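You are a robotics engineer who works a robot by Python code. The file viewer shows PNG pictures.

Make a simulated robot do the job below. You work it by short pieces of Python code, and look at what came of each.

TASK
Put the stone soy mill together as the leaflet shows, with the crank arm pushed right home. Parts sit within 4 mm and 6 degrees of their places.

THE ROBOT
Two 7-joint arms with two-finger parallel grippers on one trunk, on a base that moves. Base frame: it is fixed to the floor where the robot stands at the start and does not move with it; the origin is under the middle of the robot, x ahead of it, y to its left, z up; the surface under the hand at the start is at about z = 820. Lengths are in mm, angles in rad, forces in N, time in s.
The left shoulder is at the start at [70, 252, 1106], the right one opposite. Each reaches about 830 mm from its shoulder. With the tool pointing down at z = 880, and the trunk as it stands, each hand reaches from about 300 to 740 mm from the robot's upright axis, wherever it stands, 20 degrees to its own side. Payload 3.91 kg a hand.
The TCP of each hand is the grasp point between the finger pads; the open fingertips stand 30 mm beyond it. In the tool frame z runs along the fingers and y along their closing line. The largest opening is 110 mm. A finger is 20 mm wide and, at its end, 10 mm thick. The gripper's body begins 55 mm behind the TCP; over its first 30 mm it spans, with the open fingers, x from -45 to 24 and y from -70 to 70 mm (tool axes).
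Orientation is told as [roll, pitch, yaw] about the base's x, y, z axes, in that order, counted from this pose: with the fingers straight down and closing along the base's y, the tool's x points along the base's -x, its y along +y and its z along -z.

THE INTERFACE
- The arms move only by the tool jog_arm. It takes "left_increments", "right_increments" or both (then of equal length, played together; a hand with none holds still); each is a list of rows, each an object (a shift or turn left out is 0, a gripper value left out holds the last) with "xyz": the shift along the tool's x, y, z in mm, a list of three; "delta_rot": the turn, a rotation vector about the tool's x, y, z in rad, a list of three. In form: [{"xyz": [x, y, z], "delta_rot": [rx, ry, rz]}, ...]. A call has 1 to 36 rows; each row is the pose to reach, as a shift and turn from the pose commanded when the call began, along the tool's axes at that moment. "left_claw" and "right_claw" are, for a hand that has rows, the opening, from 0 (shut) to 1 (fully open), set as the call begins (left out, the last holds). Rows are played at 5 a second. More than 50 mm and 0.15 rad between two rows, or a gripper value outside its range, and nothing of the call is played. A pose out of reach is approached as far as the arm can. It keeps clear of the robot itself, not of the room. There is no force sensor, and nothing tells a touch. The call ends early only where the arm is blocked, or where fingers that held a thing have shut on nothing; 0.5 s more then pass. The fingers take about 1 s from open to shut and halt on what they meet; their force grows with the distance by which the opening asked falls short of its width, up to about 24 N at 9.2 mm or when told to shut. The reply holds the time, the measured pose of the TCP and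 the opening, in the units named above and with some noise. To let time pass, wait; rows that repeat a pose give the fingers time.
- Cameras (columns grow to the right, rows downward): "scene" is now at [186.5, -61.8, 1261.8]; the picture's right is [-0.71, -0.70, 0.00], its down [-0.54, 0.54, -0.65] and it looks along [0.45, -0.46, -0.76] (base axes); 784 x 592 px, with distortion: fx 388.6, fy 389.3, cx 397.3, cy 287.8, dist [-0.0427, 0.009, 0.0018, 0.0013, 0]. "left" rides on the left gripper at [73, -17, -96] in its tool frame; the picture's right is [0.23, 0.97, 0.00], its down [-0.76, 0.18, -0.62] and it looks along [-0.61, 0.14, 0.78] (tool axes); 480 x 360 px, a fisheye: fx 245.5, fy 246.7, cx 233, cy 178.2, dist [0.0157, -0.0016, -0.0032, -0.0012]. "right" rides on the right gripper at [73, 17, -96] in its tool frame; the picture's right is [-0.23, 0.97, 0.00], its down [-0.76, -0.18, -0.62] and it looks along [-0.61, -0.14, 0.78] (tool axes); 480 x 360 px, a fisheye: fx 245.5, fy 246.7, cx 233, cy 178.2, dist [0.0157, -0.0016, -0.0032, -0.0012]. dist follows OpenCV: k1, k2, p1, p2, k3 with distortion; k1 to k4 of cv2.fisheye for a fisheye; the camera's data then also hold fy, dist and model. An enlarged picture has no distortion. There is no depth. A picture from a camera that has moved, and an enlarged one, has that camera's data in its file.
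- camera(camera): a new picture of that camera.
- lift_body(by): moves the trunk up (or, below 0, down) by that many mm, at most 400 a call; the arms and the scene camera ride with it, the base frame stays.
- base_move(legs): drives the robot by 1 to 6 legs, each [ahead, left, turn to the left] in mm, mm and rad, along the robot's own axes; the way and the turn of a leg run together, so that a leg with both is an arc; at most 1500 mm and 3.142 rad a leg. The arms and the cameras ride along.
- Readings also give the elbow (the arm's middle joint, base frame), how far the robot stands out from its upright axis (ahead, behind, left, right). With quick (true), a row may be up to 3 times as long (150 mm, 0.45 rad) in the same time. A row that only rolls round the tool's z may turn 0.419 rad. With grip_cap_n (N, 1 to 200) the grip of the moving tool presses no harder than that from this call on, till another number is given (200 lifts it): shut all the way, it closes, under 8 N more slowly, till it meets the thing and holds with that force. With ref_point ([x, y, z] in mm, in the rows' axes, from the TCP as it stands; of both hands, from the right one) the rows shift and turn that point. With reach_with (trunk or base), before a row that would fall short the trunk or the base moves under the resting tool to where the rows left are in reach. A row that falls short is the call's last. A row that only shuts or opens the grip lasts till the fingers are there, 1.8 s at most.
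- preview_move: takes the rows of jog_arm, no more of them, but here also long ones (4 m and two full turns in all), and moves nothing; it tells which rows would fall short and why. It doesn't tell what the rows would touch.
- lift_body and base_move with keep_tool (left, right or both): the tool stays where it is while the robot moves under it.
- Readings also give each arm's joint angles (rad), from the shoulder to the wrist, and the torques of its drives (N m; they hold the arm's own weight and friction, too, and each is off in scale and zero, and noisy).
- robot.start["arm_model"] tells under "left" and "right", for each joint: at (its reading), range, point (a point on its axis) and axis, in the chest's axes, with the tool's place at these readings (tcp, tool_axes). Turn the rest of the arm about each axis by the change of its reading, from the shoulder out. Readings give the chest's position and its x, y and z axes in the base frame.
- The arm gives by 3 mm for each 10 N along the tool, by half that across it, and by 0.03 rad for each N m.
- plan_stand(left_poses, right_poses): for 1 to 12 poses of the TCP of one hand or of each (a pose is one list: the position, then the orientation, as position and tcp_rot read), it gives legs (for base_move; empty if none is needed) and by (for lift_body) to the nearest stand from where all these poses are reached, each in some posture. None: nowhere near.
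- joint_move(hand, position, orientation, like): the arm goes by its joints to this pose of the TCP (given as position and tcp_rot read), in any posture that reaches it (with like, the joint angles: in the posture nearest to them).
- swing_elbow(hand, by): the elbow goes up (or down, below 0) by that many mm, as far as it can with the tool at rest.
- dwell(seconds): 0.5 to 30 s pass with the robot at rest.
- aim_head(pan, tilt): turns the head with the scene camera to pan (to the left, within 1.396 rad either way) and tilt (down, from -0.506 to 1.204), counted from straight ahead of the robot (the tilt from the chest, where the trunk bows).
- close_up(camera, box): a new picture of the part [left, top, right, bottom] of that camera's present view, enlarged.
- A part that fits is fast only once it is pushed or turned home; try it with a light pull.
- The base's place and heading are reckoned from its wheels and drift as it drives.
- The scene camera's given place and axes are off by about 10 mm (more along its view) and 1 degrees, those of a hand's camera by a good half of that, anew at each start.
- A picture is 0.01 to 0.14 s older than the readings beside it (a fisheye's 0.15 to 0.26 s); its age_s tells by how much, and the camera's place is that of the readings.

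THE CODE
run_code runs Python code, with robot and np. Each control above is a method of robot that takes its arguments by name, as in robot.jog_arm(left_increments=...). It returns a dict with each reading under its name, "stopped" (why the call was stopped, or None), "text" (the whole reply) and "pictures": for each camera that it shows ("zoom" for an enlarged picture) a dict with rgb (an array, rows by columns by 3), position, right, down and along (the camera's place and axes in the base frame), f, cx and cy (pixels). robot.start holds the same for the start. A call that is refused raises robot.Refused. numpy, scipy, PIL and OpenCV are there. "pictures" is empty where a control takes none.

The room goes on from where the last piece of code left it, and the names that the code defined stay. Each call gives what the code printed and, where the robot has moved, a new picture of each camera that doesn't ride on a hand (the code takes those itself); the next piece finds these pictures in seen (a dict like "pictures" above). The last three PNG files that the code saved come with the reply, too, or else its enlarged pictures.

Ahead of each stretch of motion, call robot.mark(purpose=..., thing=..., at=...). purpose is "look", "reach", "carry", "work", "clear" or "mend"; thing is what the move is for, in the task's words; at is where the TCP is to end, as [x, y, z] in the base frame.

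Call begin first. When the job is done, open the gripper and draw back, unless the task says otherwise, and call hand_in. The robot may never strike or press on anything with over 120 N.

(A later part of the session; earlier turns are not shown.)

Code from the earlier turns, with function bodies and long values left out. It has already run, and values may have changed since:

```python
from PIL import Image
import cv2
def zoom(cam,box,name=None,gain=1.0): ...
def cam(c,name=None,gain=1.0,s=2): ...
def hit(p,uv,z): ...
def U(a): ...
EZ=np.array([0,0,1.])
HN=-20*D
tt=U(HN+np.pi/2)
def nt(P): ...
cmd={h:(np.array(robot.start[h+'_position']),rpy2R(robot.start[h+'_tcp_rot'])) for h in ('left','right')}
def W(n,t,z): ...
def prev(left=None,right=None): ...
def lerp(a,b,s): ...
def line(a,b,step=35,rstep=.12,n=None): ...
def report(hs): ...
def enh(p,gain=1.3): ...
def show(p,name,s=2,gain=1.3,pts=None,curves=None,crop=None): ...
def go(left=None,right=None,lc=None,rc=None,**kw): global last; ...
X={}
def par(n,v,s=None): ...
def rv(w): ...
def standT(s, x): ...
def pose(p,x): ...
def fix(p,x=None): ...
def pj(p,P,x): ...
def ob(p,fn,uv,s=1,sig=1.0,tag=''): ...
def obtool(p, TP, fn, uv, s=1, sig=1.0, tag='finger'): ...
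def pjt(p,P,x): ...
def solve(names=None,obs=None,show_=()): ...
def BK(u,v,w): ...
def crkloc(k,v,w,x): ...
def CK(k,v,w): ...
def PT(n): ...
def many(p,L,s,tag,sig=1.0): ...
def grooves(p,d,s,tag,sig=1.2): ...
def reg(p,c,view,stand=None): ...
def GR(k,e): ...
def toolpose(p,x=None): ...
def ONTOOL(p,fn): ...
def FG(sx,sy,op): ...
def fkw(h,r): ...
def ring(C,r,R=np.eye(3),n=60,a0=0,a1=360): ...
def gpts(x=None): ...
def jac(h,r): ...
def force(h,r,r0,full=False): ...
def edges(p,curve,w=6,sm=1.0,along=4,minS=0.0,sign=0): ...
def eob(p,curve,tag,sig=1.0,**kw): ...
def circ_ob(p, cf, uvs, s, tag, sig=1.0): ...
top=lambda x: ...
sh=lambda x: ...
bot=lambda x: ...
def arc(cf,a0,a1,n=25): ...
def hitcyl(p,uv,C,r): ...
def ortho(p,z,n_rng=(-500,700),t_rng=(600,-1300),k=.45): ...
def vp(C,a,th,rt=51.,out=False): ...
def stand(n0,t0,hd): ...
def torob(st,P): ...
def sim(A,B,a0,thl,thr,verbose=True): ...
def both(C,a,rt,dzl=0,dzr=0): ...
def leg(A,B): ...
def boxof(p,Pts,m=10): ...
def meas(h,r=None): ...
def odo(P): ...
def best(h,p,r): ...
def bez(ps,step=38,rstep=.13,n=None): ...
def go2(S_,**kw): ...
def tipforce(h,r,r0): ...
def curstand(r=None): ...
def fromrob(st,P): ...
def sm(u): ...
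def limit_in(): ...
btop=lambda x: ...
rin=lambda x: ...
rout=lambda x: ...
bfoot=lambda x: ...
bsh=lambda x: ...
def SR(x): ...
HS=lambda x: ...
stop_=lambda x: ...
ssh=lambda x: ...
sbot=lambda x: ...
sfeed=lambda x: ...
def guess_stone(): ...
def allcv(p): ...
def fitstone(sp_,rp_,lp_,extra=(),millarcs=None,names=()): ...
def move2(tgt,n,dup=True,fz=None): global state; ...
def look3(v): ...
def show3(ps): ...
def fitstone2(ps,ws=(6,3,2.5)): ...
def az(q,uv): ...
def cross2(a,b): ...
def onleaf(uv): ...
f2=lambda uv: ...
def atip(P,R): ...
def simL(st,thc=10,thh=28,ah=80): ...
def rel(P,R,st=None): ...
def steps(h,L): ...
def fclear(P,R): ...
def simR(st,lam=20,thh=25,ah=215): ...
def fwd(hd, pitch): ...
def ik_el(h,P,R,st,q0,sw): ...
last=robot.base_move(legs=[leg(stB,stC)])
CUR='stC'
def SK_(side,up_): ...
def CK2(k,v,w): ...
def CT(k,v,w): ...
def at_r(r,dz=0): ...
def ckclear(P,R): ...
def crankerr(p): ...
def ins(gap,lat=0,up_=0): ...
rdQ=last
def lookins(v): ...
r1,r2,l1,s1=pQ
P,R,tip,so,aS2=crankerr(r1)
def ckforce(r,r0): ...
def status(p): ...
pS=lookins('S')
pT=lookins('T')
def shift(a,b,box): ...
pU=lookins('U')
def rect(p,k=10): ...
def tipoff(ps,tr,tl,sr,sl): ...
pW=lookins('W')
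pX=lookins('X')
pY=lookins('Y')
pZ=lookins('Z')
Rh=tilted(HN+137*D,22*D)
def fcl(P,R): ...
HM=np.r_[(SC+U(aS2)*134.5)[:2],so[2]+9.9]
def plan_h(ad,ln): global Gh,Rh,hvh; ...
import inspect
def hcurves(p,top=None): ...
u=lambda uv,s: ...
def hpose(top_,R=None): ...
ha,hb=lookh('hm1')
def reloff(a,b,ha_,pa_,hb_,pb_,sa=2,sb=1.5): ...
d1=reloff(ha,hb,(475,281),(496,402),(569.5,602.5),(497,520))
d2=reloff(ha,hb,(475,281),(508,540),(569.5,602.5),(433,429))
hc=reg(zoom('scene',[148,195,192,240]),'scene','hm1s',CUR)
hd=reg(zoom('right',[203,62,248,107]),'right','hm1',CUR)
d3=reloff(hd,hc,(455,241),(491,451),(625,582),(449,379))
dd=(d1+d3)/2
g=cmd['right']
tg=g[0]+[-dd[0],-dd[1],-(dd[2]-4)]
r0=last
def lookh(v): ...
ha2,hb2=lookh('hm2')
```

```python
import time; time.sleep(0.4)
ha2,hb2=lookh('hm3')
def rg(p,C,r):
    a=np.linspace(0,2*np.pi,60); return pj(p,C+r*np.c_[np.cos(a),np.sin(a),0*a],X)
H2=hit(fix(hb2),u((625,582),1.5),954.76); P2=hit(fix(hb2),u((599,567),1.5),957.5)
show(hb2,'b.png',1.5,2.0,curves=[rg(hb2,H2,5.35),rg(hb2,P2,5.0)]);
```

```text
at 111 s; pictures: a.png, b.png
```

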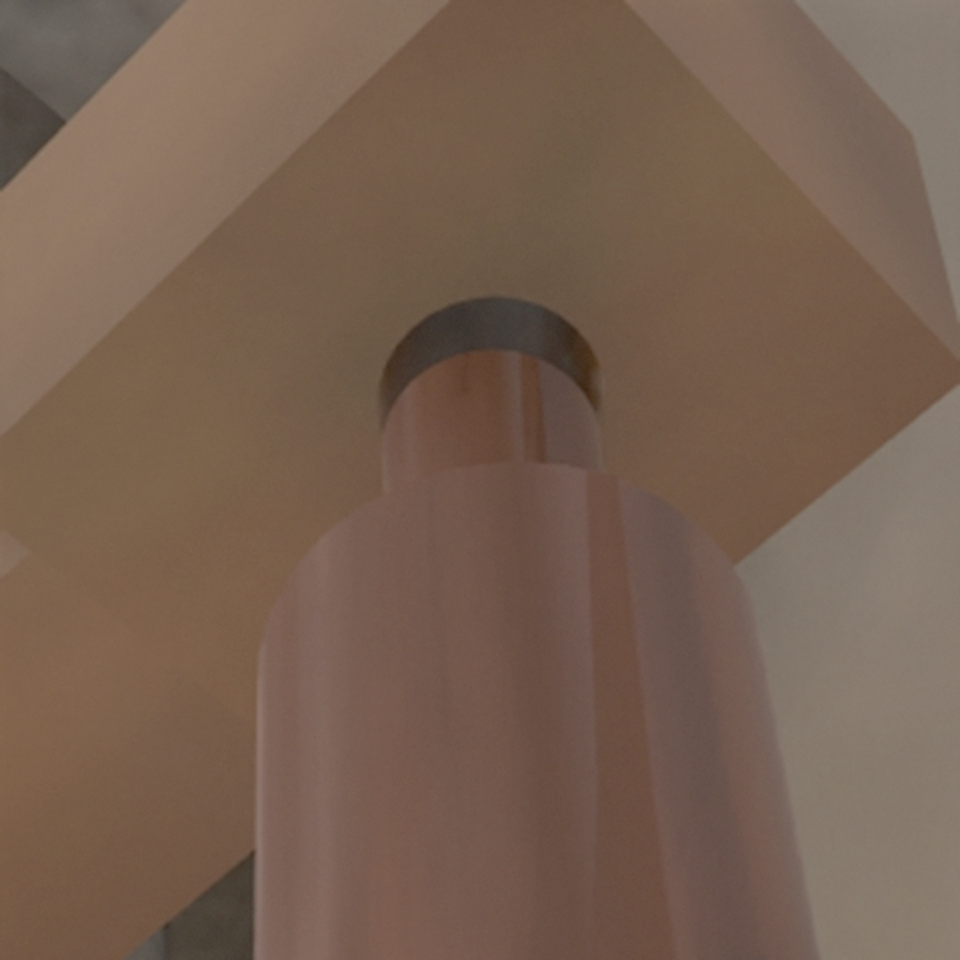

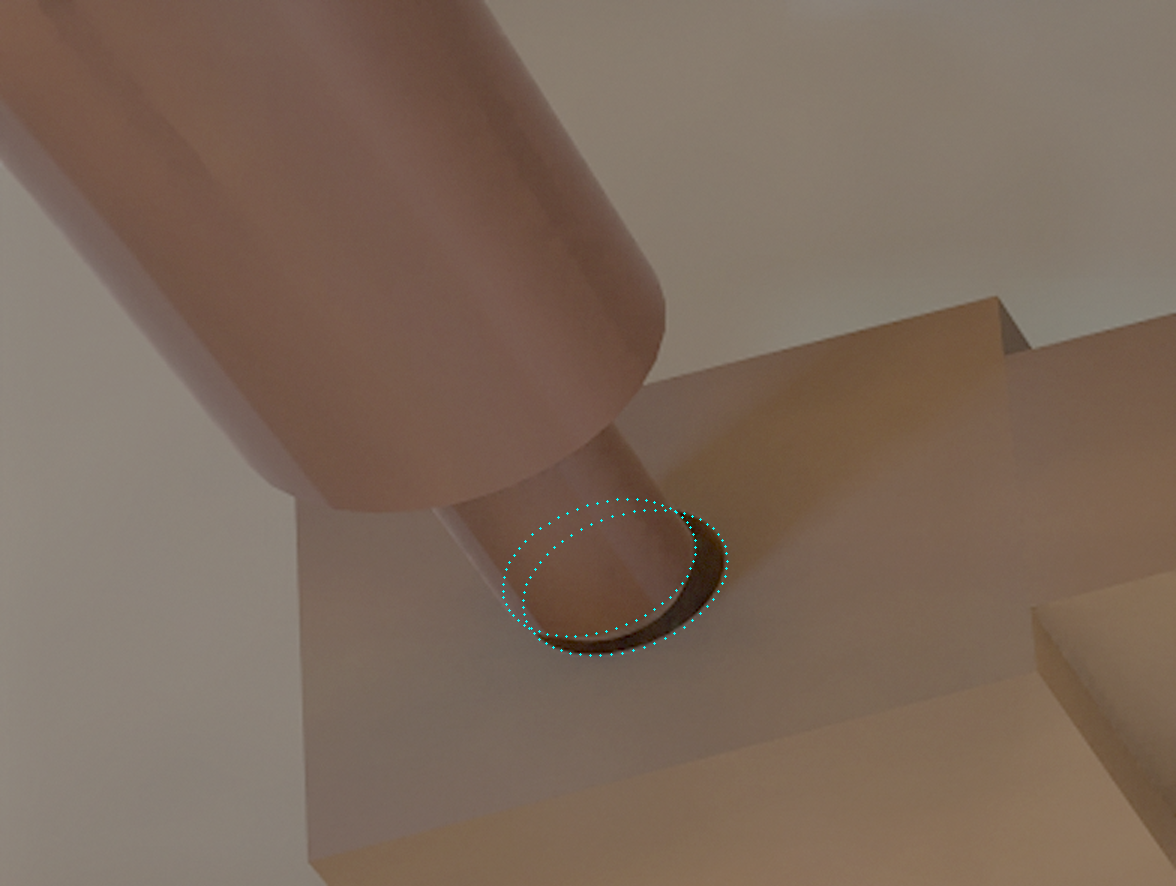

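```python
g=cmd['right']; c_=np.array([0.55,-0.45,0])
go(right=[(g[0]+c_-[0,0,z],Rh) for z in (0.8,2.5,5,8.5,12,14.5,15)])
print(force('right',last,r0)); r1=last
ha3,hb3=lookh('hm4')
```

```text
t 112.8 stopped None chest [87.4, -62.7, 1117.1]
right [ 589.106  -46.367 1028.7  ] dP [-1.2   -0.327  1.576] dR [ 0.004 -0.002 -0.006] open 26.3
   q [2.386, -0.112, -1.688, 1.187, 1.574, -1.653, 1.878] tau [17.22, 1.84, 6.42, -2.25, -0.41, -0.12, 0.07] elbow nt [ 471. -120. 1205.]
[ 0.848  0.007 -0.167]
at 113 s; pictures: scene, a.png, b.png
```

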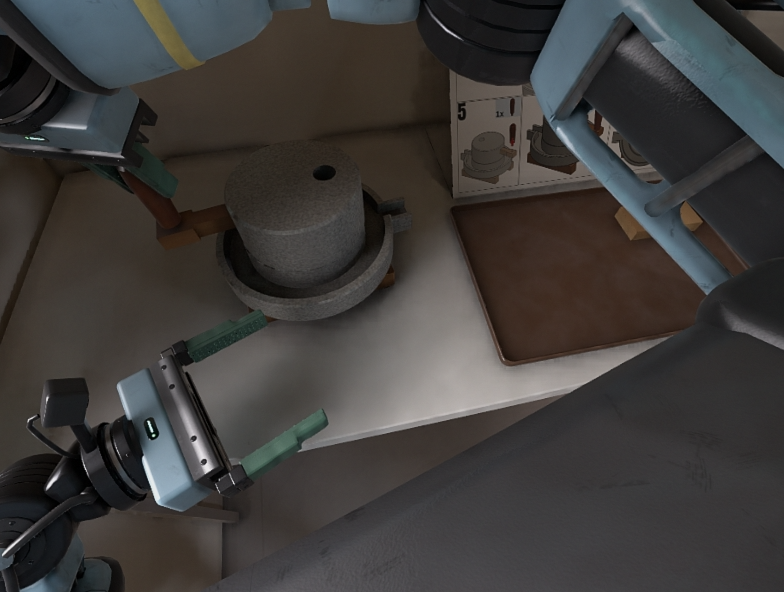

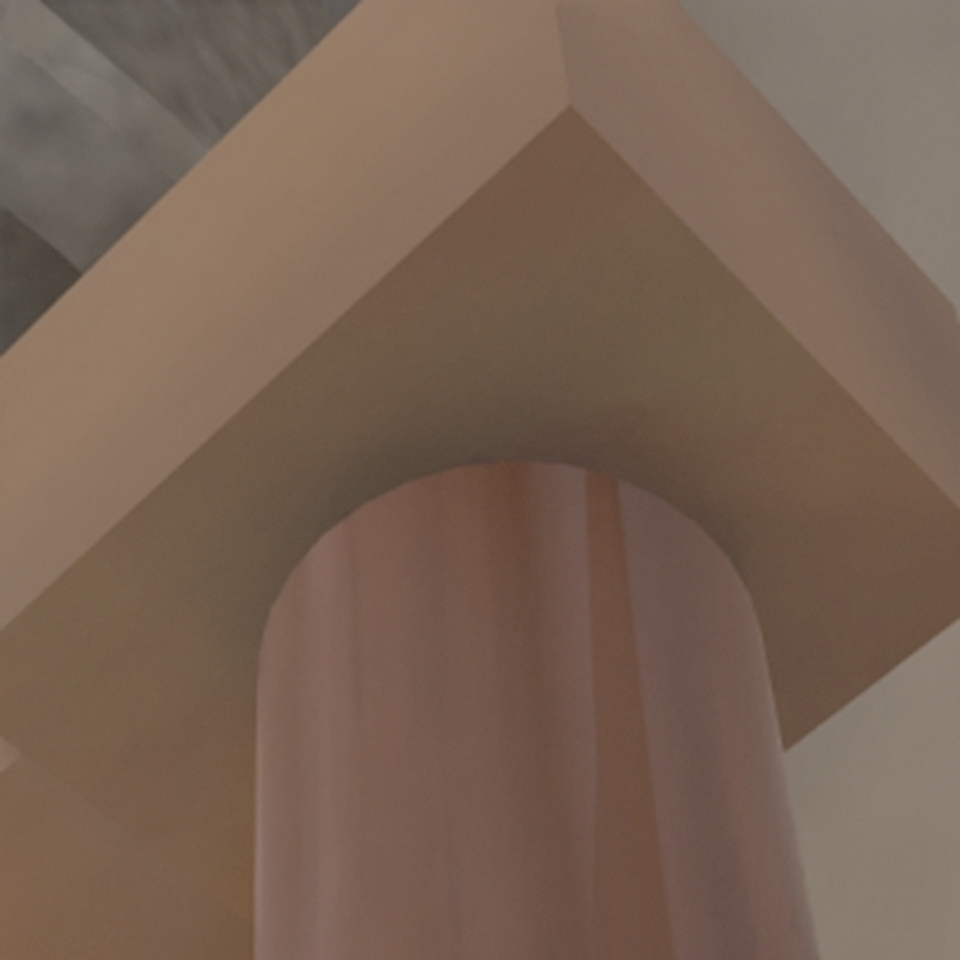

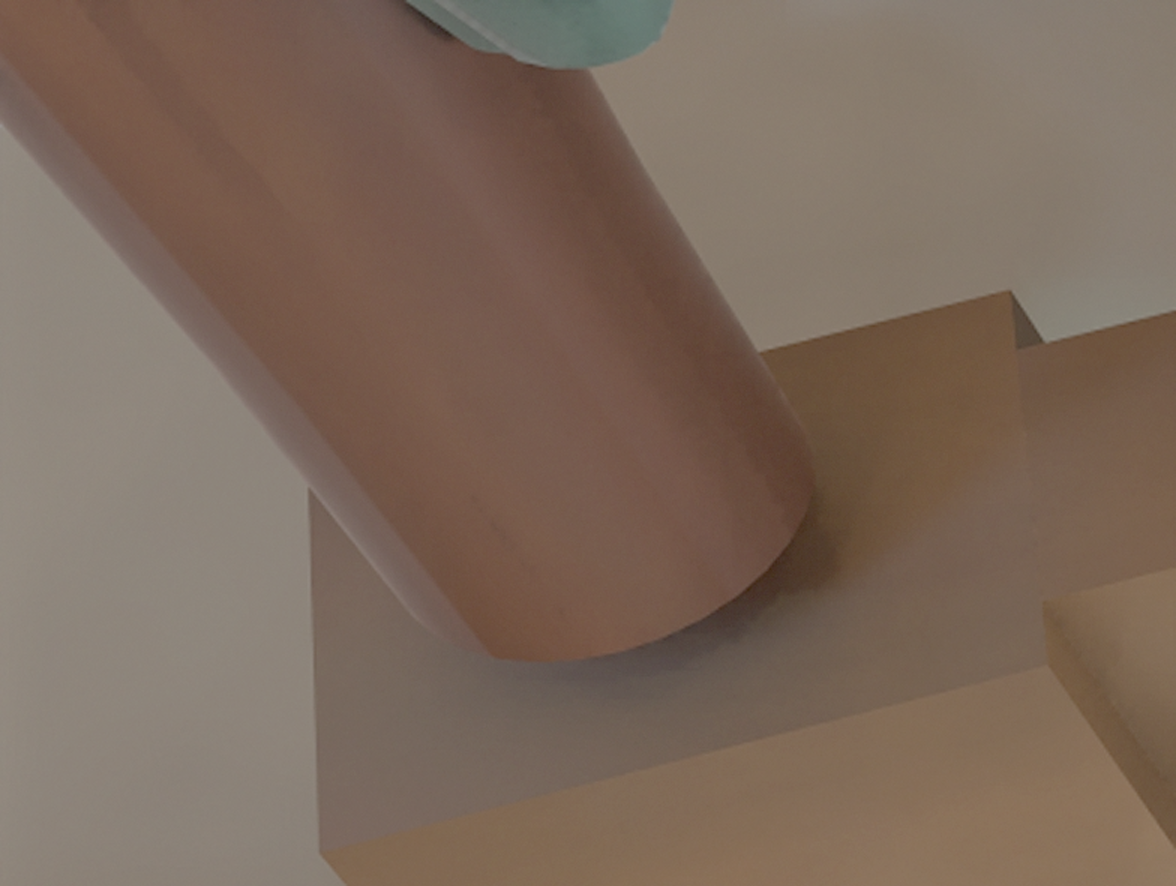

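```python
hb4=reg(zoom('scene',[115,150,235,260]),'scene','hm4s',CUR)
A=show(hb,None,1.5,1.8); B=show(hb4,None,1.5,1.8)
def edges(im):
    g_=cv2.GaussianBlur(im.astype('float32'),(0,0),1.5); e=np.sqrt((cv2.Sobel(g_,-1,1,0)**2+cv2.Sobel(g_,-1,0,1)**2).sum(2)); return np.clip(e*4,0,255).astype('uint8')
Image.fromarray(np.dstack([edges(A),edges(B),edges(B)])).save('a.png'); Image.fromarray(B).save('b.png')
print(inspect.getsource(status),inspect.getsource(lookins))
```

```text
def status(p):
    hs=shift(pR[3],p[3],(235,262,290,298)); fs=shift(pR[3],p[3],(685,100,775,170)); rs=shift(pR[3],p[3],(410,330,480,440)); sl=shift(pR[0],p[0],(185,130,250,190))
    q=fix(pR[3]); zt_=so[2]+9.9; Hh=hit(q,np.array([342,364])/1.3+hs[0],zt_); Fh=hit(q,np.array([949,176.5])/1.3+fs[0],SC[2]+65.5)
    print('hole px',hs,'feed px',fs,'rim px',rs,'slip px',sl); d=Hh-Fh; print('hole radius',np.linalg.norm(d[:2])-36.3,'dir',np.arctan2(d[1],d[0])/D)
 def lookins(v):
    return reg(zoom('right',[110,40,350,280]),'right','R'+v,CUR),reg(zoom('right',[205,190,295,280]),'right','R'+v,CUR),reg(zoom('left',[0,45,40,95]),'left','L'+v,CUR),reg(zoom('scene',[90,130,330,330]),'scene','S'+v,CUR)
at 113 s; pictures: a.png, b.png
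```

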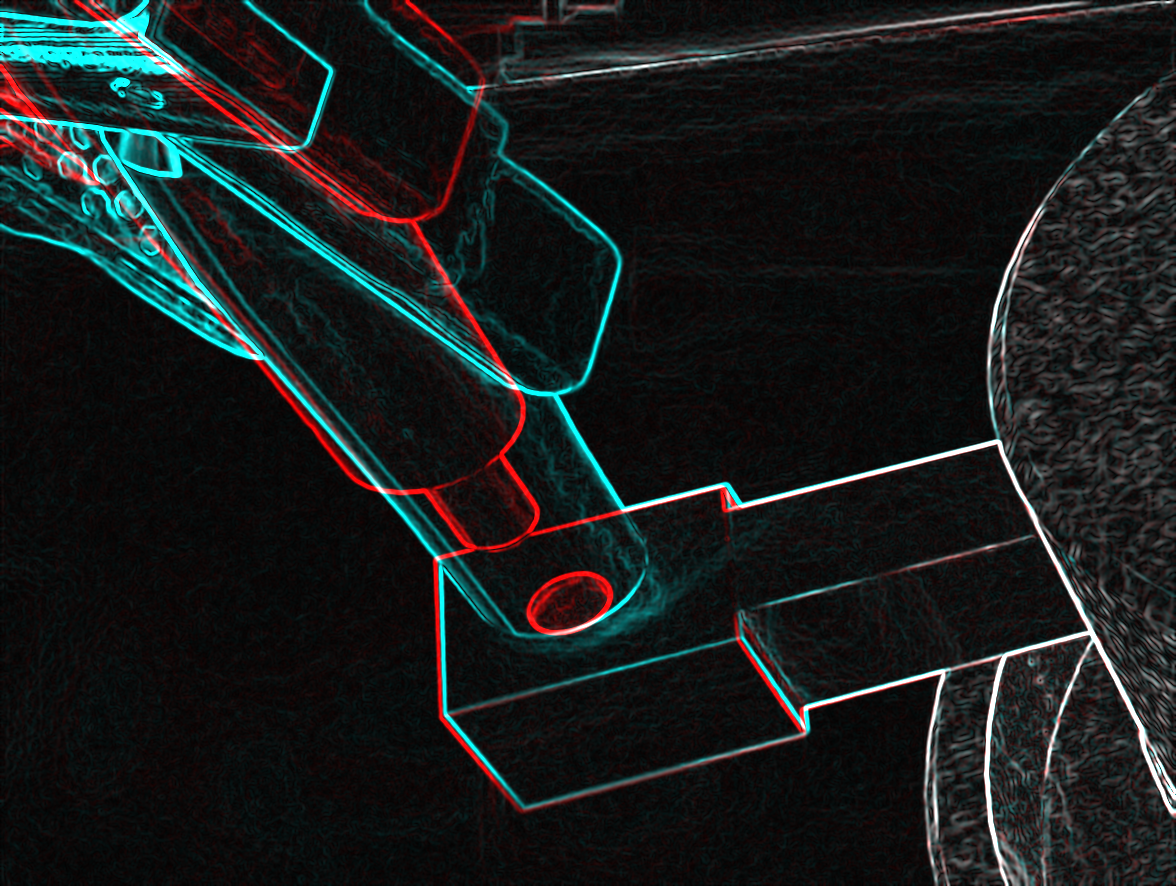

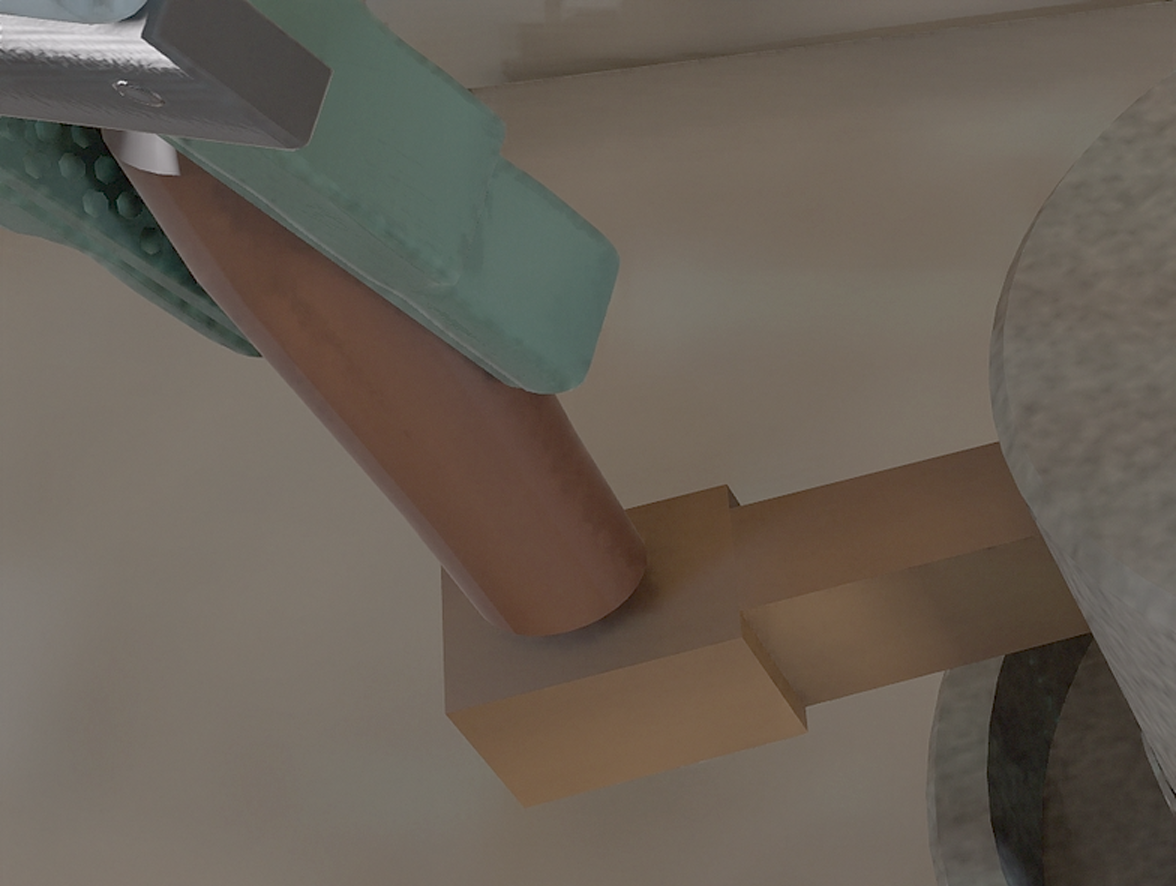

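```python
def st2(s):
    # template on the crank's inner shoulder (not hidden by the handle)
    a=shift(pZ[3],s,(225,330,330,395)); f_=shift(pZ[3],s,(685,100,775,170)); r_=shift(pZ[3],s,(440,440,520,560))
    return a,f_,r_
for n in 'RSTUWXYZ':
    print('==',n,ckforce(globals()['rd'+n],rdQ).round(1)); status(globals()['p'+n]); print(st2(globals()['p'+n][3]))
pN=lookins('N'); print('now',st2(pN[3]))
Image.fromarray(np.hstack([enh(p[2],1.8) for p in (pT,pW,pY,pZ,pN)])).save('a.png')
Image.fromarray(np.vstack([np.hstack([enh(p[3],1.8)[200:440,180:520] for p in ps]) for ps in ((pS,pT,pU,pW),(pX,pY,pZ,pN))])).save('b.png')
```

```text
== R [ 0.8  2.1 -0.7]
hole px (array([-0.,  0.]), 1.0) feed px (array([0., 0.]), 1.0) rim px (array([-0., -0.]), 1.0) slip px (array([-0., -0.]), 1.0)
hole radius 140.9698820586009 dir 78.69828576499121
((array([-26.1,  -4.8]), 0.94), (array([-3.6, -3.1]), 0.99), (array([-1.2, -2. ]), 1.0))
== S [17.9 -1.5 -1.8]
hole px (array([27.8, -2. ]), 1.0) feed px (array([7.8, 0.8]), 0.99) rim px (array([4.3, 0.1]), 0.99) slip px (array([-0. , -1.5]), 0.99)
hole radius 134.1108219088773 dir 79.01101104591177
((array([ -1.9, -12.3]), 0.91), (array([ 4.1, -2.3]), 0.99), (array([ 2.5, -1.8]), 0.99))
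== T [22.3 -2.4 -2.6]
hole px (array([29.4, -1.8]), 0.99) feed px (array([8.9, 0.6]), 0.99) rim px (array([5. , 0.1]), 1.0) slip px (array([ -4.5, -13.8]), 0.97)
hole radius 133.99260793275357 dir 79.10130843914196
((array([ -1.8, -14.2]), 0.91), (array([ 5.3, -2.5]), 0.99), (array([ 2.7, -2.5]), 0.99))
== U [-2.1  1.8 -3.2]
hole px (array([12.8,  2.8]), 1.0) feed px (array([3.5, 1.7]), 0.99) rim px (array([0.9, 1.8]), 1.0) slip px (array([ -4.5, -15.1]), 0.97)
hole radius 137.66897600511226 dir 79.22883625361887
((array([-8.1,  3. ]), 0.94), (array([ 0.1, -1.5]), 0.99), (array([-1. , -0.9]), 1.0))
== W [21.4 -3.1  0.8]
hole px (array([32.2,  2.8]), 0.99) feed px (array([9.4, 2.2]), 0.99) rim px (array([6.3, 0.7]), 1.0) slip px (array([ -5.6, -16.7]), 0.95)
hole radius 133.10935086447012 dir 79.69491634837635
((array([ -0.2, -12.6]), 0.89), (array([ 5.8, -0.9]), 0.99), (array([ 4. , -1.9]), 1.0))
== X [-5.5  2.7 -0.7]
hole px (array([25.1,  6.1]), 1.0) feed px (array([2.1, 3.3]), 0.99) rim px (array([0.2, 2.6]), 1.0) slip px (array([ -5.7, -16.9]), 0.92)
hole radius 132.84408291656428 dir 80.08361505141218
((array([-2.1, -1.9]), 0.93), (array([-1.6,  0.2]), 0.99), (array([-0.9,  0.7]), 1.0))
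== Y [-9.1  3.3 -2.8]
hole px (array([22.8,  5.3]), 0.99) feed px (array([0.9, 3.4]), 0.99) rim px (array([-0.3,  3.3]), 1.0) slip px (array([ -5.3, -16.7]), 0.92)
hole radius 133.15443900742963 dir 79.88211048580779
((array([-3.2, -0.7]), 0.94), (array([-2.8,  0.3]), 0.99), (array([-1.6,  0.5]), 0.99))
== Z [-0.3  0.3 -1.4]
hole px (array([24. ,  4.3]), 0.99) feed px (array([3.6, 3.1]), 0.99) rim px (array([ 5.7, 11.9]), 0.95) slip px (array([ -9.9, -18.8]), 0.93)
hole radius 133.72860542483232 dir 79.6951044104106
((array([-0., -0.]), 1.0), (array([0., 0.]), 1.0), (array([ 0., -0.]), 1.0))
now ((array([-0.1, -2.8]), 0.97), (array([ 0.1, -1.5]), 0.99), (array([-0.8, -1.1]), 0.99))
at 113 s; pictures: b.png
```

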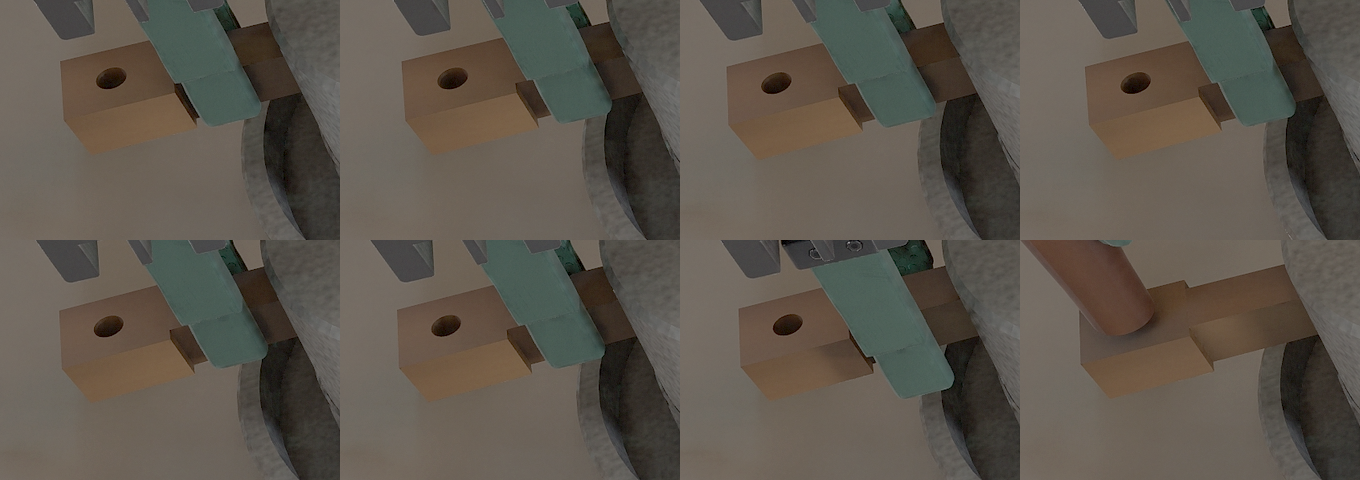

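```python
q=fix(pZ[3]); zb=so[2]-9.9
Image.fromarray(cv2.resize(enh(pZ[3],1.8)[300:380,225:300],None,fx=6,fy=6)).save('c.png')
for n in 'RSTUWXYZN':
    s=globals()['p'+n][3]
    a=shift(pZ[3],s,(232,318,300,370)); f_=shift(pZ[3],s,(685,100,775,170)); t2=shift(pZ[3],s,(560,200,680,280)); t3=shift(pZ[3],s,(560,380,680,460)); r_=shift(pZ[3],s,(440,440,520,560))
    print(n,a,f_,t2,t3,r_,'rel',a[0]-t2[0])
P0=hit(q,(270,358),zb); print('px per mm in', pj(pZ[3],P0-U(aS2),X)-pj(pZ[3],P0,X),'down',pj(pZ[3],P0-EZ,X)-pj(pZ[3],P0,X),'lat',pj(pZ[3],P0+U(aS2+np.pi/2),X)-pj(pZ[3],P0,X))
Image.fromarray(np.hstack([enh(p[2],1.8) for p in (pT,pW,pY,pZ,pN)])).save('d.png')
Image.fromarray(np.vstack([np.hstack([enh(p[0],1.8) for p in ps]) for ps in ((pT,pU,pW),(pX,pY,pZ))])).save('e.png')
```

```text
R (array([-26.3,  -4.7]), 0.97) (array([-3.6, -3.1]), 0.99) (array([-6.2, -3.7]), 0.99) (array([-1.7, -2.3]), 0.98) (array([-1.2, -2. ]), 1.0) rel [-20.1  -1. ]
S (array([ 2.1, -7.4]), 0.94) (array([ 4.1, -2.3]), 0.99) (array([ 3.3, -2.6]), 0.99) (array([ 2.8, -1.8]), 0.99) (array([ 2.5, -1.8]), 0.99) rel [-1.2 -4.8]
T (array([ 3., -8.]), 0.94) (array([ 5.3, -2.5]), 0.99) (array([ 4.7, -3. ]), 0.99) (array([ 3.9, -2.1]), 0.99) (array([ 2.7, -2.5]), 0.99) rel [-1.7 -5. ]
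U (array([-12.4,  -1.7]), 0.97) (array([ 0.1, -1.5]), 0.99) (array([-1.3, -1.8]), 0.99) (array([-1. , -0.9]), 1.0) (array([-1. , -0.9]), 1.0) rel [-11.1   0.1]
W (array([ 5.9, -4.6]), 0.93) (array([ 5.8, -0.9]), 0.99) (array([ 6.1, -1.2]), 0.99) (array([ 5.3, -1.1]), 0.99) (array([ 4. , -1.9]), 1.0) rel [-0.2 -3.4]
X (array([0.6, 1.3]), 0.98) (array([-1.6,  0.2]), 0.99) (array([-1.6,  0.3]), 0.99) (array([-1.6,  0.1]), 1.0) (array([-0.9,  0.7]), 1.0) rel [2.2 1. ]
Y (array([-2.3,  0.4]), 0.98) (array([-2.8,  0.3]), 0.99) (array([-2.7,  0.4]), 0.99) (array([-2.6,  0.2]), 1.0) (array([-1.6,  0.5]), 0.99) rel [0.4 0. ]
Z (array([-0.,  0.]), 1.0) (array([0., 0.]), 1.0) (array([-0., -0.]), 1.0) (array([-0.,  0.]), 1.0) (array([ 0., -0.]), 1.0) rel [0. 0.]
N (array([-1. , -3.7]), 0.98) (array([ 0.1, -1.5]), 0.99) (array([-0.4, -1.5]), 0.97) (array([-0.3, -0.7]), 1.0) (array([-0.8, -1.1]), 0.99) rel [-0.6 -2.2]
px per mm in [[ 2.822 -0.729]] down [[1.343 1.674]] lat [[0.119 1.975]]
at 113 s; pictures: c.png, e.png
```

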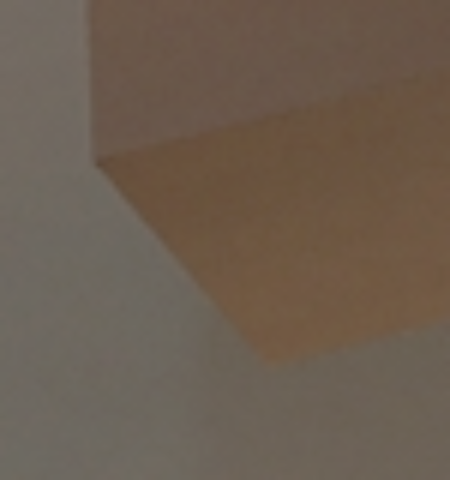

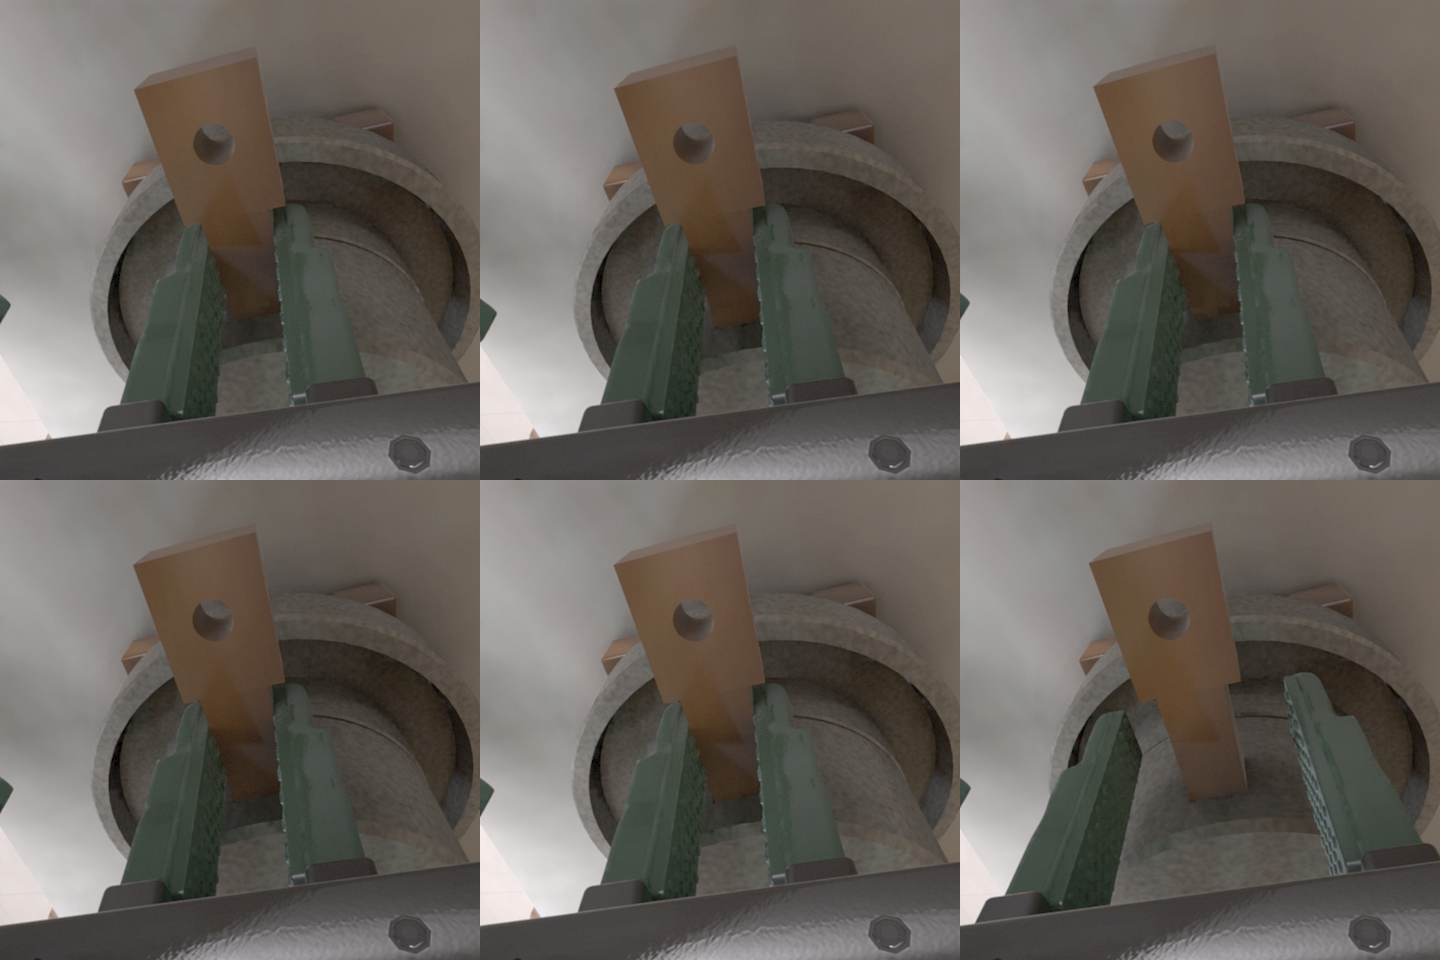

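```python
def eshift(a,b,p0,p1,w=7):
    # shift of an edge along its normal between two pictures
    f=lambda p:cv2.GaussianBlur(enh(p,1.7).astype('float32'),(0,0),1)
    p0,p1=np.array(p0,float),np.array(p1,float); t=(p1-p0)/np.linalg.norm(p1-p0); n=np.array([t[1],-t[0]])
    s=np.linspace(0,1,30); o=np.arange(-w-9,w+9.01,.1)
    uv=(p0+s[:,None,None]*(p1-p0)+o[None,:,None]*n).astype('float32')
    pr=[np.gradient(cv2.remap(f(p),uv[...,0],uv[...,1],cv2.INTER_LINEAR).mean(0),axis=0) for p in (a,b)]
    A=pr[0][90:-90]; c=[(A*pr[1][k:k+len(A)]).sum() for k in range(181)]
    return round((np.argmax(c)-90)/10,1)
Image.fromarray(cv2.resize(enh(pZ[3],1.8),None,fx=1.5,fy=1.5)).save('a.png'); Image.fromarray(cv2.resize(enh(pN[3],1.8),None,fx=1.5,fy=1.5)).save('b.png')
A=show(pZ[3],None,1.5,1.8); B=show(pN[3],None,1.5,1.8)
Image.fromarray(np.dstack([edges(A),edges(B),edges(B)])).save('c.png')
for n in 'WXYZN': s=globals()['p'+n][3]; print(n,s['position'],s['along'])
```

```text
W [ 227.  -106.  1254.3] [ 0.466 -0.275 -0.841]
X [ 225.9 -109.2 1254.4] [ 0.466 -0.274 -0.841]
Y [ 225.7 -109.6 1254.4] [ 0.466 -0.273 -0.841]
Z [ 226.2 -108.5 1254.4] [ 0.466 -0.274 -0.841]
N [ 226.7 -108.6 1253.3] [ 0.466 -0.274 -0.841]
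at 113 s; pictures: a.png, b.png, c.png
```

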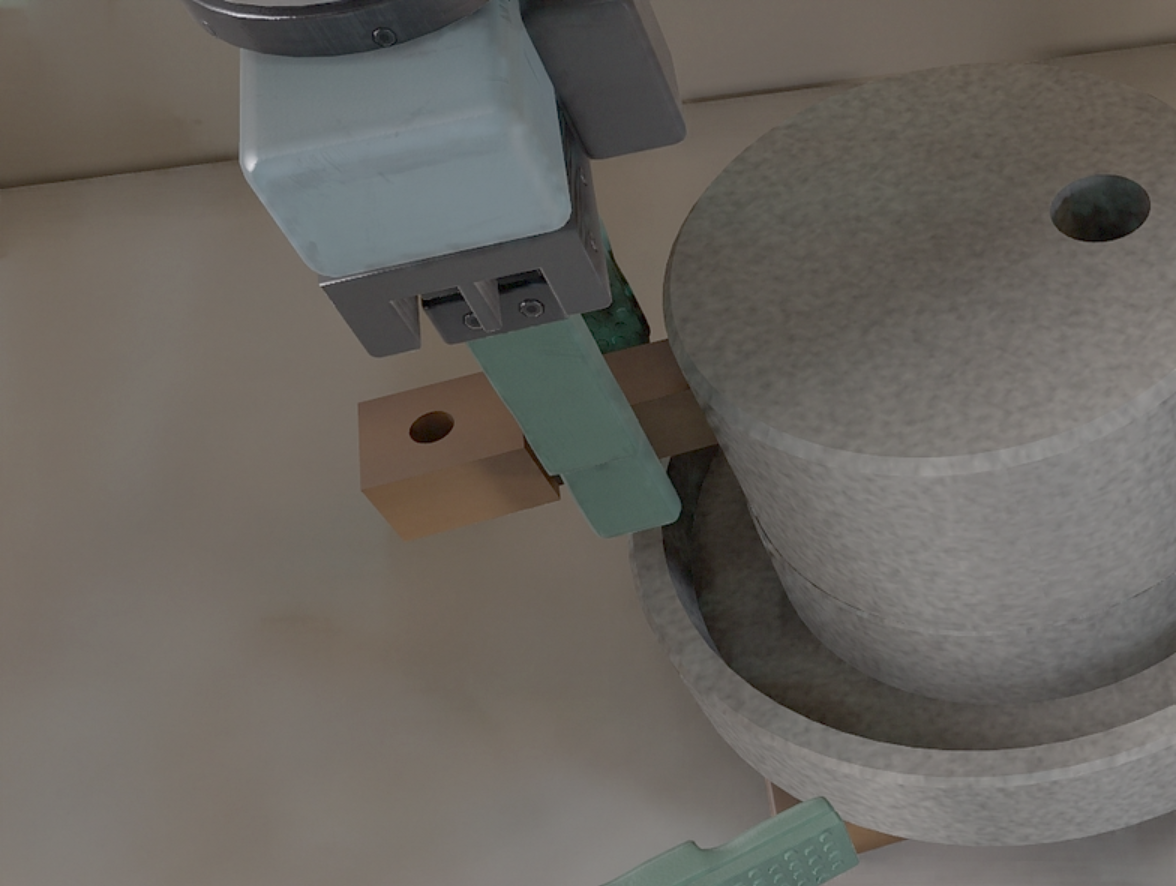

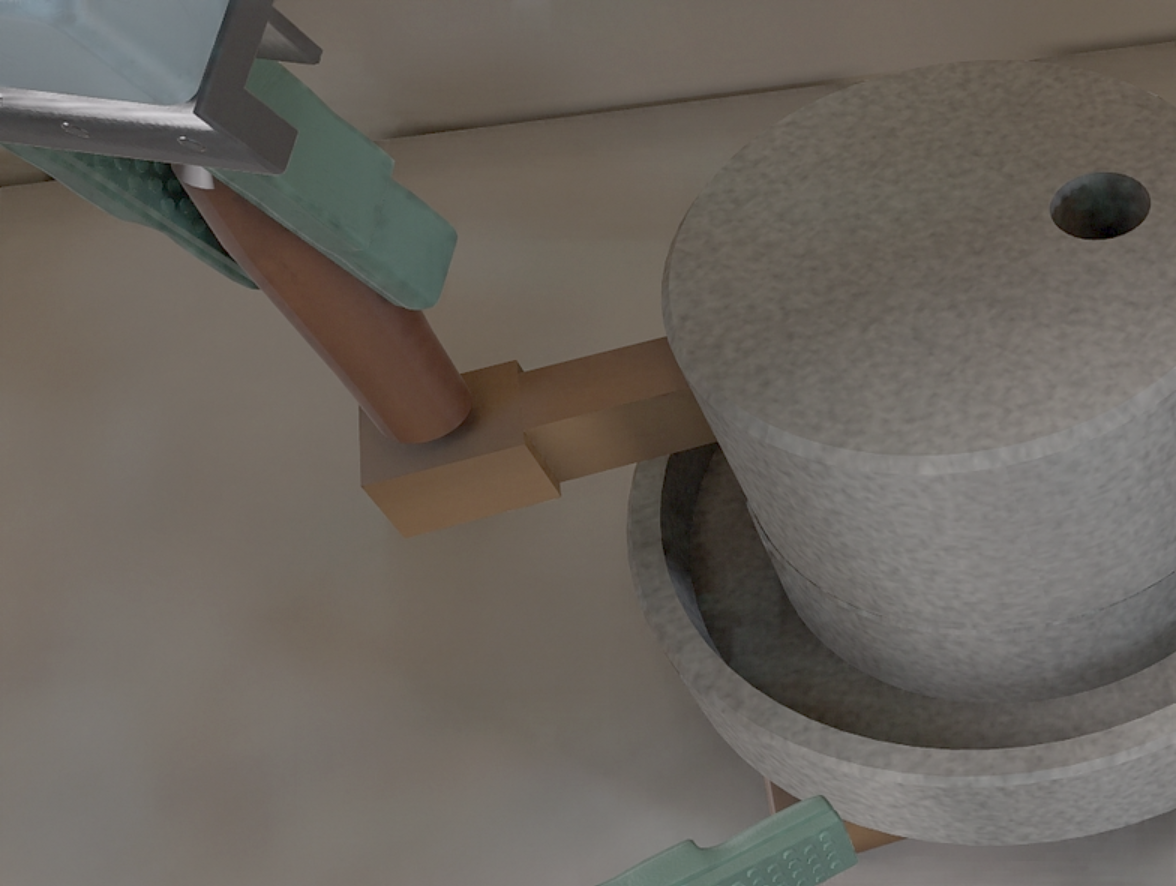

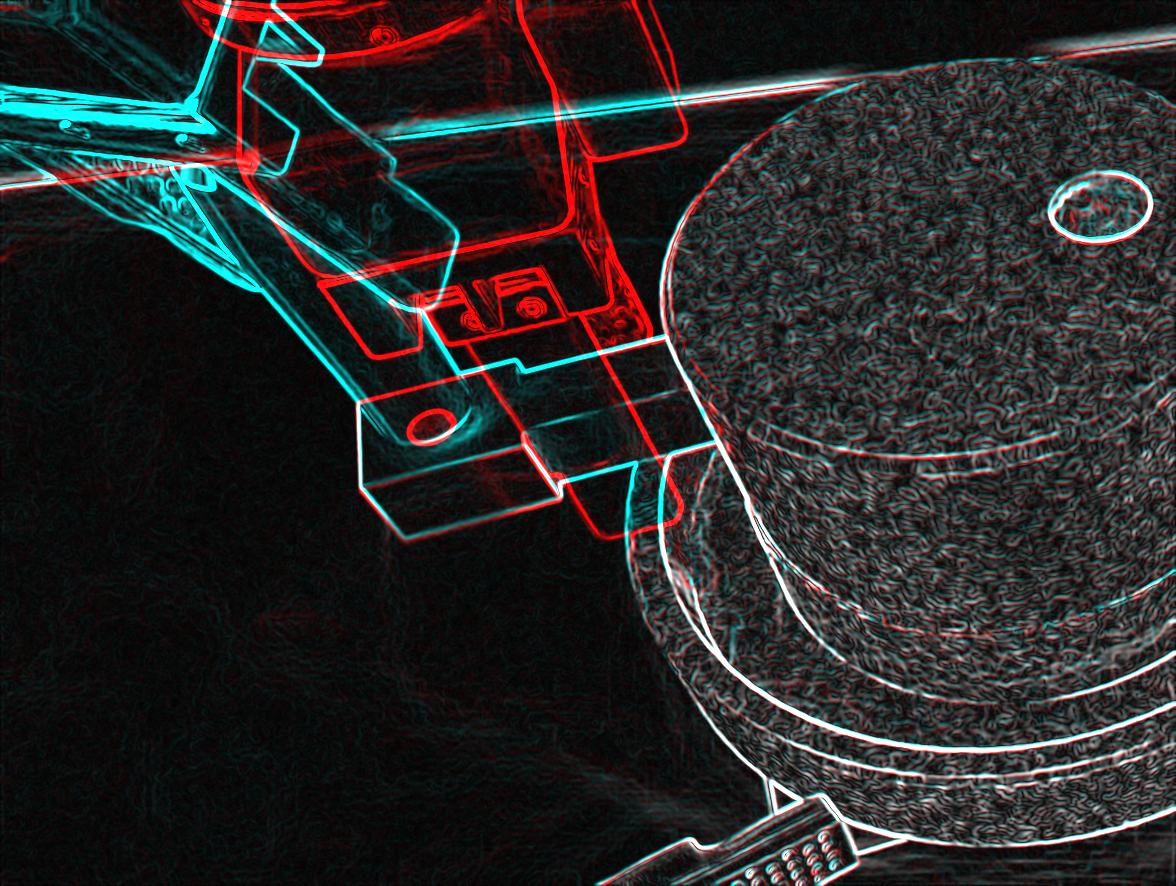

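```python
q=fix(pZ[3])
feats={'end':((359/1.5,425/1.5),(361/1.5,478/1.5),955.),'stone':((664/1.5,285/1.5),(664/1.5,325/1.5),968.),'rim':((660/1.5,535/1.5),(668/1.5,570/1.5),890.)}
for n in 'STWXYZN':
    s=globals()['p'+n][3]; out={}
    for k,(a,b,z) in feats.items():
        P=hit(q,(np.array(a)+b)/2,z); dpos=np.array(s['position'])-pZ[3]['position']; Rs,ts=standT(CUR,X)
        t=np.array(b)-a; t/=np.linalg.norm(t); nn=np.array([t[1],-t[0]])
        pred=((pj(pZ[3],P-Rs@dpos,X)-pj(pZ[3],P,X))[0])@nn; sc=((pj(pZ[3],P-U(aS2),X)-pj(pZ[3],P,X))[0])@nn
        out[k]=round((eshift(pZ[3],s,a,b)-pred)/sc,2)
    print(n,out,'depth vs Z',round(out['end']-out['stone'],2))
```

```text
S {'end': np.float64(-0.43), 'stone': np.float64(-0.62), 'rim': np.float64(-0.57)} depth vs Z 0.19
T {'end': np.float64(-0.46), 'stone': np.float64(-0.44), 'rim': np.float64(-0.76)} depth vs Z -0.02
W {'end': np.float64(0.03), 'stone': np.float64(-0.42), 'rim': np.float64(-0.61)} depth vs Z 0.45
X {'end': np.float64(1.08), 'stone': np.float64(0.04), 'rim': np.float64(0.14)} depth vs Z 1.04
Y {'end': np.float64(0.66), 'stone': np.float64(0.15), 'rim': np.float64(0.36)} depth vs Z 0.51
Z {'end': np.float64(0.0), 'stone': np.float64(0.0), 'rim': np.float64(0.0)} depth vs Z 0.0
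N {'end': np.float64(0.63), 'stone': np.float64(0.02), 'rim': np.float64(0.07)} depth vs Z 0.61
at 113 s; pictures: none, as the robot has not moved
```

```python
def depth(s):
    q=fix(pZ[3]); out={}
    for k,(a,b,z) in feats.items():
        P=hit(q,(np.array(a)+b)/2,z); dpos=np.array(s['position'])-pZ[3]['position']; Rs,ts=standT(CUR,X)
        t=np.array(b)-a; t/=np.linalg.norm(t); nn=np.array([t[1],-t[0]])
        pred=((pj(pZ[3],P-Rs@dpos,X)-pj(pZ[3],P,X))[0])@nn; sc=((pj(pZ[3],P-U(aS2),X)-pj(pZ[3],P,X))[0])@nn
        out[k]=round(float((eshift(pZ[3],s,a,b)-pred)/sc),2)
    print(out,'depth vs Z',round(out['end']-out['stone'],2))
gI=cmd['right']
robot.mark(purpose='work',thing='crank arm',at=odo(gI[0]+U(aS2)*3))
go(right=[(gI[0]+U(aS2)*k-[0,0,k*.5],Rh) for k in (1.5,2.9,3)]); r2=last
print('force',ckforce(r2,r1))
ha4,hb4=lookh('hm5'); sO=reg(zoom('scene',[90,130,330,330]),'scene','hm5s',CUR); depth(sO)
```

```text
t 113.5 stopped None chest [87.1, -62.9, 1117.2]
right [ 590.118  -45.278 1026.1  ] dP [-0.743 -2.186  0.476] dR [-0.003  0.002 -0.006] open 26.3
Traceback (most recent call last):
  File "code116", line 11, in <module>
    go(right=[(gI[0]+U(aS2)*k-[0,0,k*.5],Rh) for k in (1.5,2.9,3)]); r2=last
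    ~~^^^^^^^^^^^^^^^^^^^^^^^^^^^^^^^^^^^^^^^^^^^^^^^^^^^^^^^^^^^^^
  File "code19", line 24, in go
    report([h for h,l in (('left',left),('right',right)) if l])
    ~~~~~~^^^^^^^^^^^^^^^^^^^^^^^^^^^^^^^^^^^^^^^^^^^^^^^^^^^^^
  File "code17", line 28, in report
    P,R=meas(h); print(h,P,'dP',P-cmd[h][0],'dR',Rot.from_matrix(R@cmd[h][1].T).as_rotvec(),'open',last[h+'_opening']); print('   q',last[h+'_joint angles'],'tau',last[h+'_joint torques'],'elbow nt',nt(last[h+'_elbow']).round())
                                                                                                                                                                                                       ~~^^^^^^^^^^^^^^^^^^
  File "code11", line 2, in nt
    def nt(P): P=np.array(P); return np.array([P@nn,P@tt,P[2]])
                                               ~^~~
ValueError: matmul: Input operand 1 has a mismatch in its core dimension 0, with gufunc signature (n?,k),(k,m?)->(n?,m?) (size 2 is different from 3)
at 114 s; pictures: scene
```

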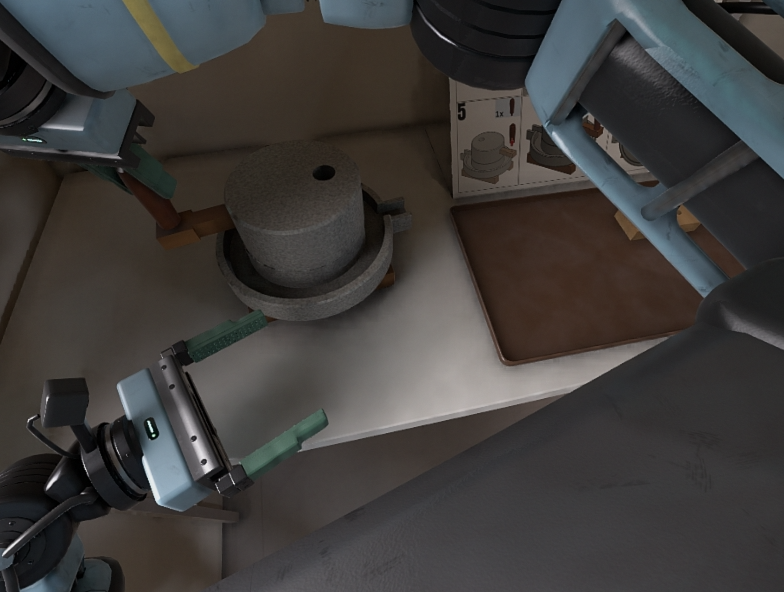

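```python
nn=np.cross(tt,EZ); print(nn,U(HN)); r2=last
print('force',ckforce(r2,r1))
ha4,hb4=lookh('hm5'); sO=reg(zoom('scene',[90,130,330,330]),'scene','hm5s',CUR); depth(sO)
```

```text
[ 0.94  -0.342  0.   ] [ 0.94  -0.342  0.   ]
force [-3.405  2.013  1.334]
{'end': 0.61, 'stone': -0.07, 'rim': 0.06} depth vs Z 0.68
at 114 s; pictures: a.png, b.png
```

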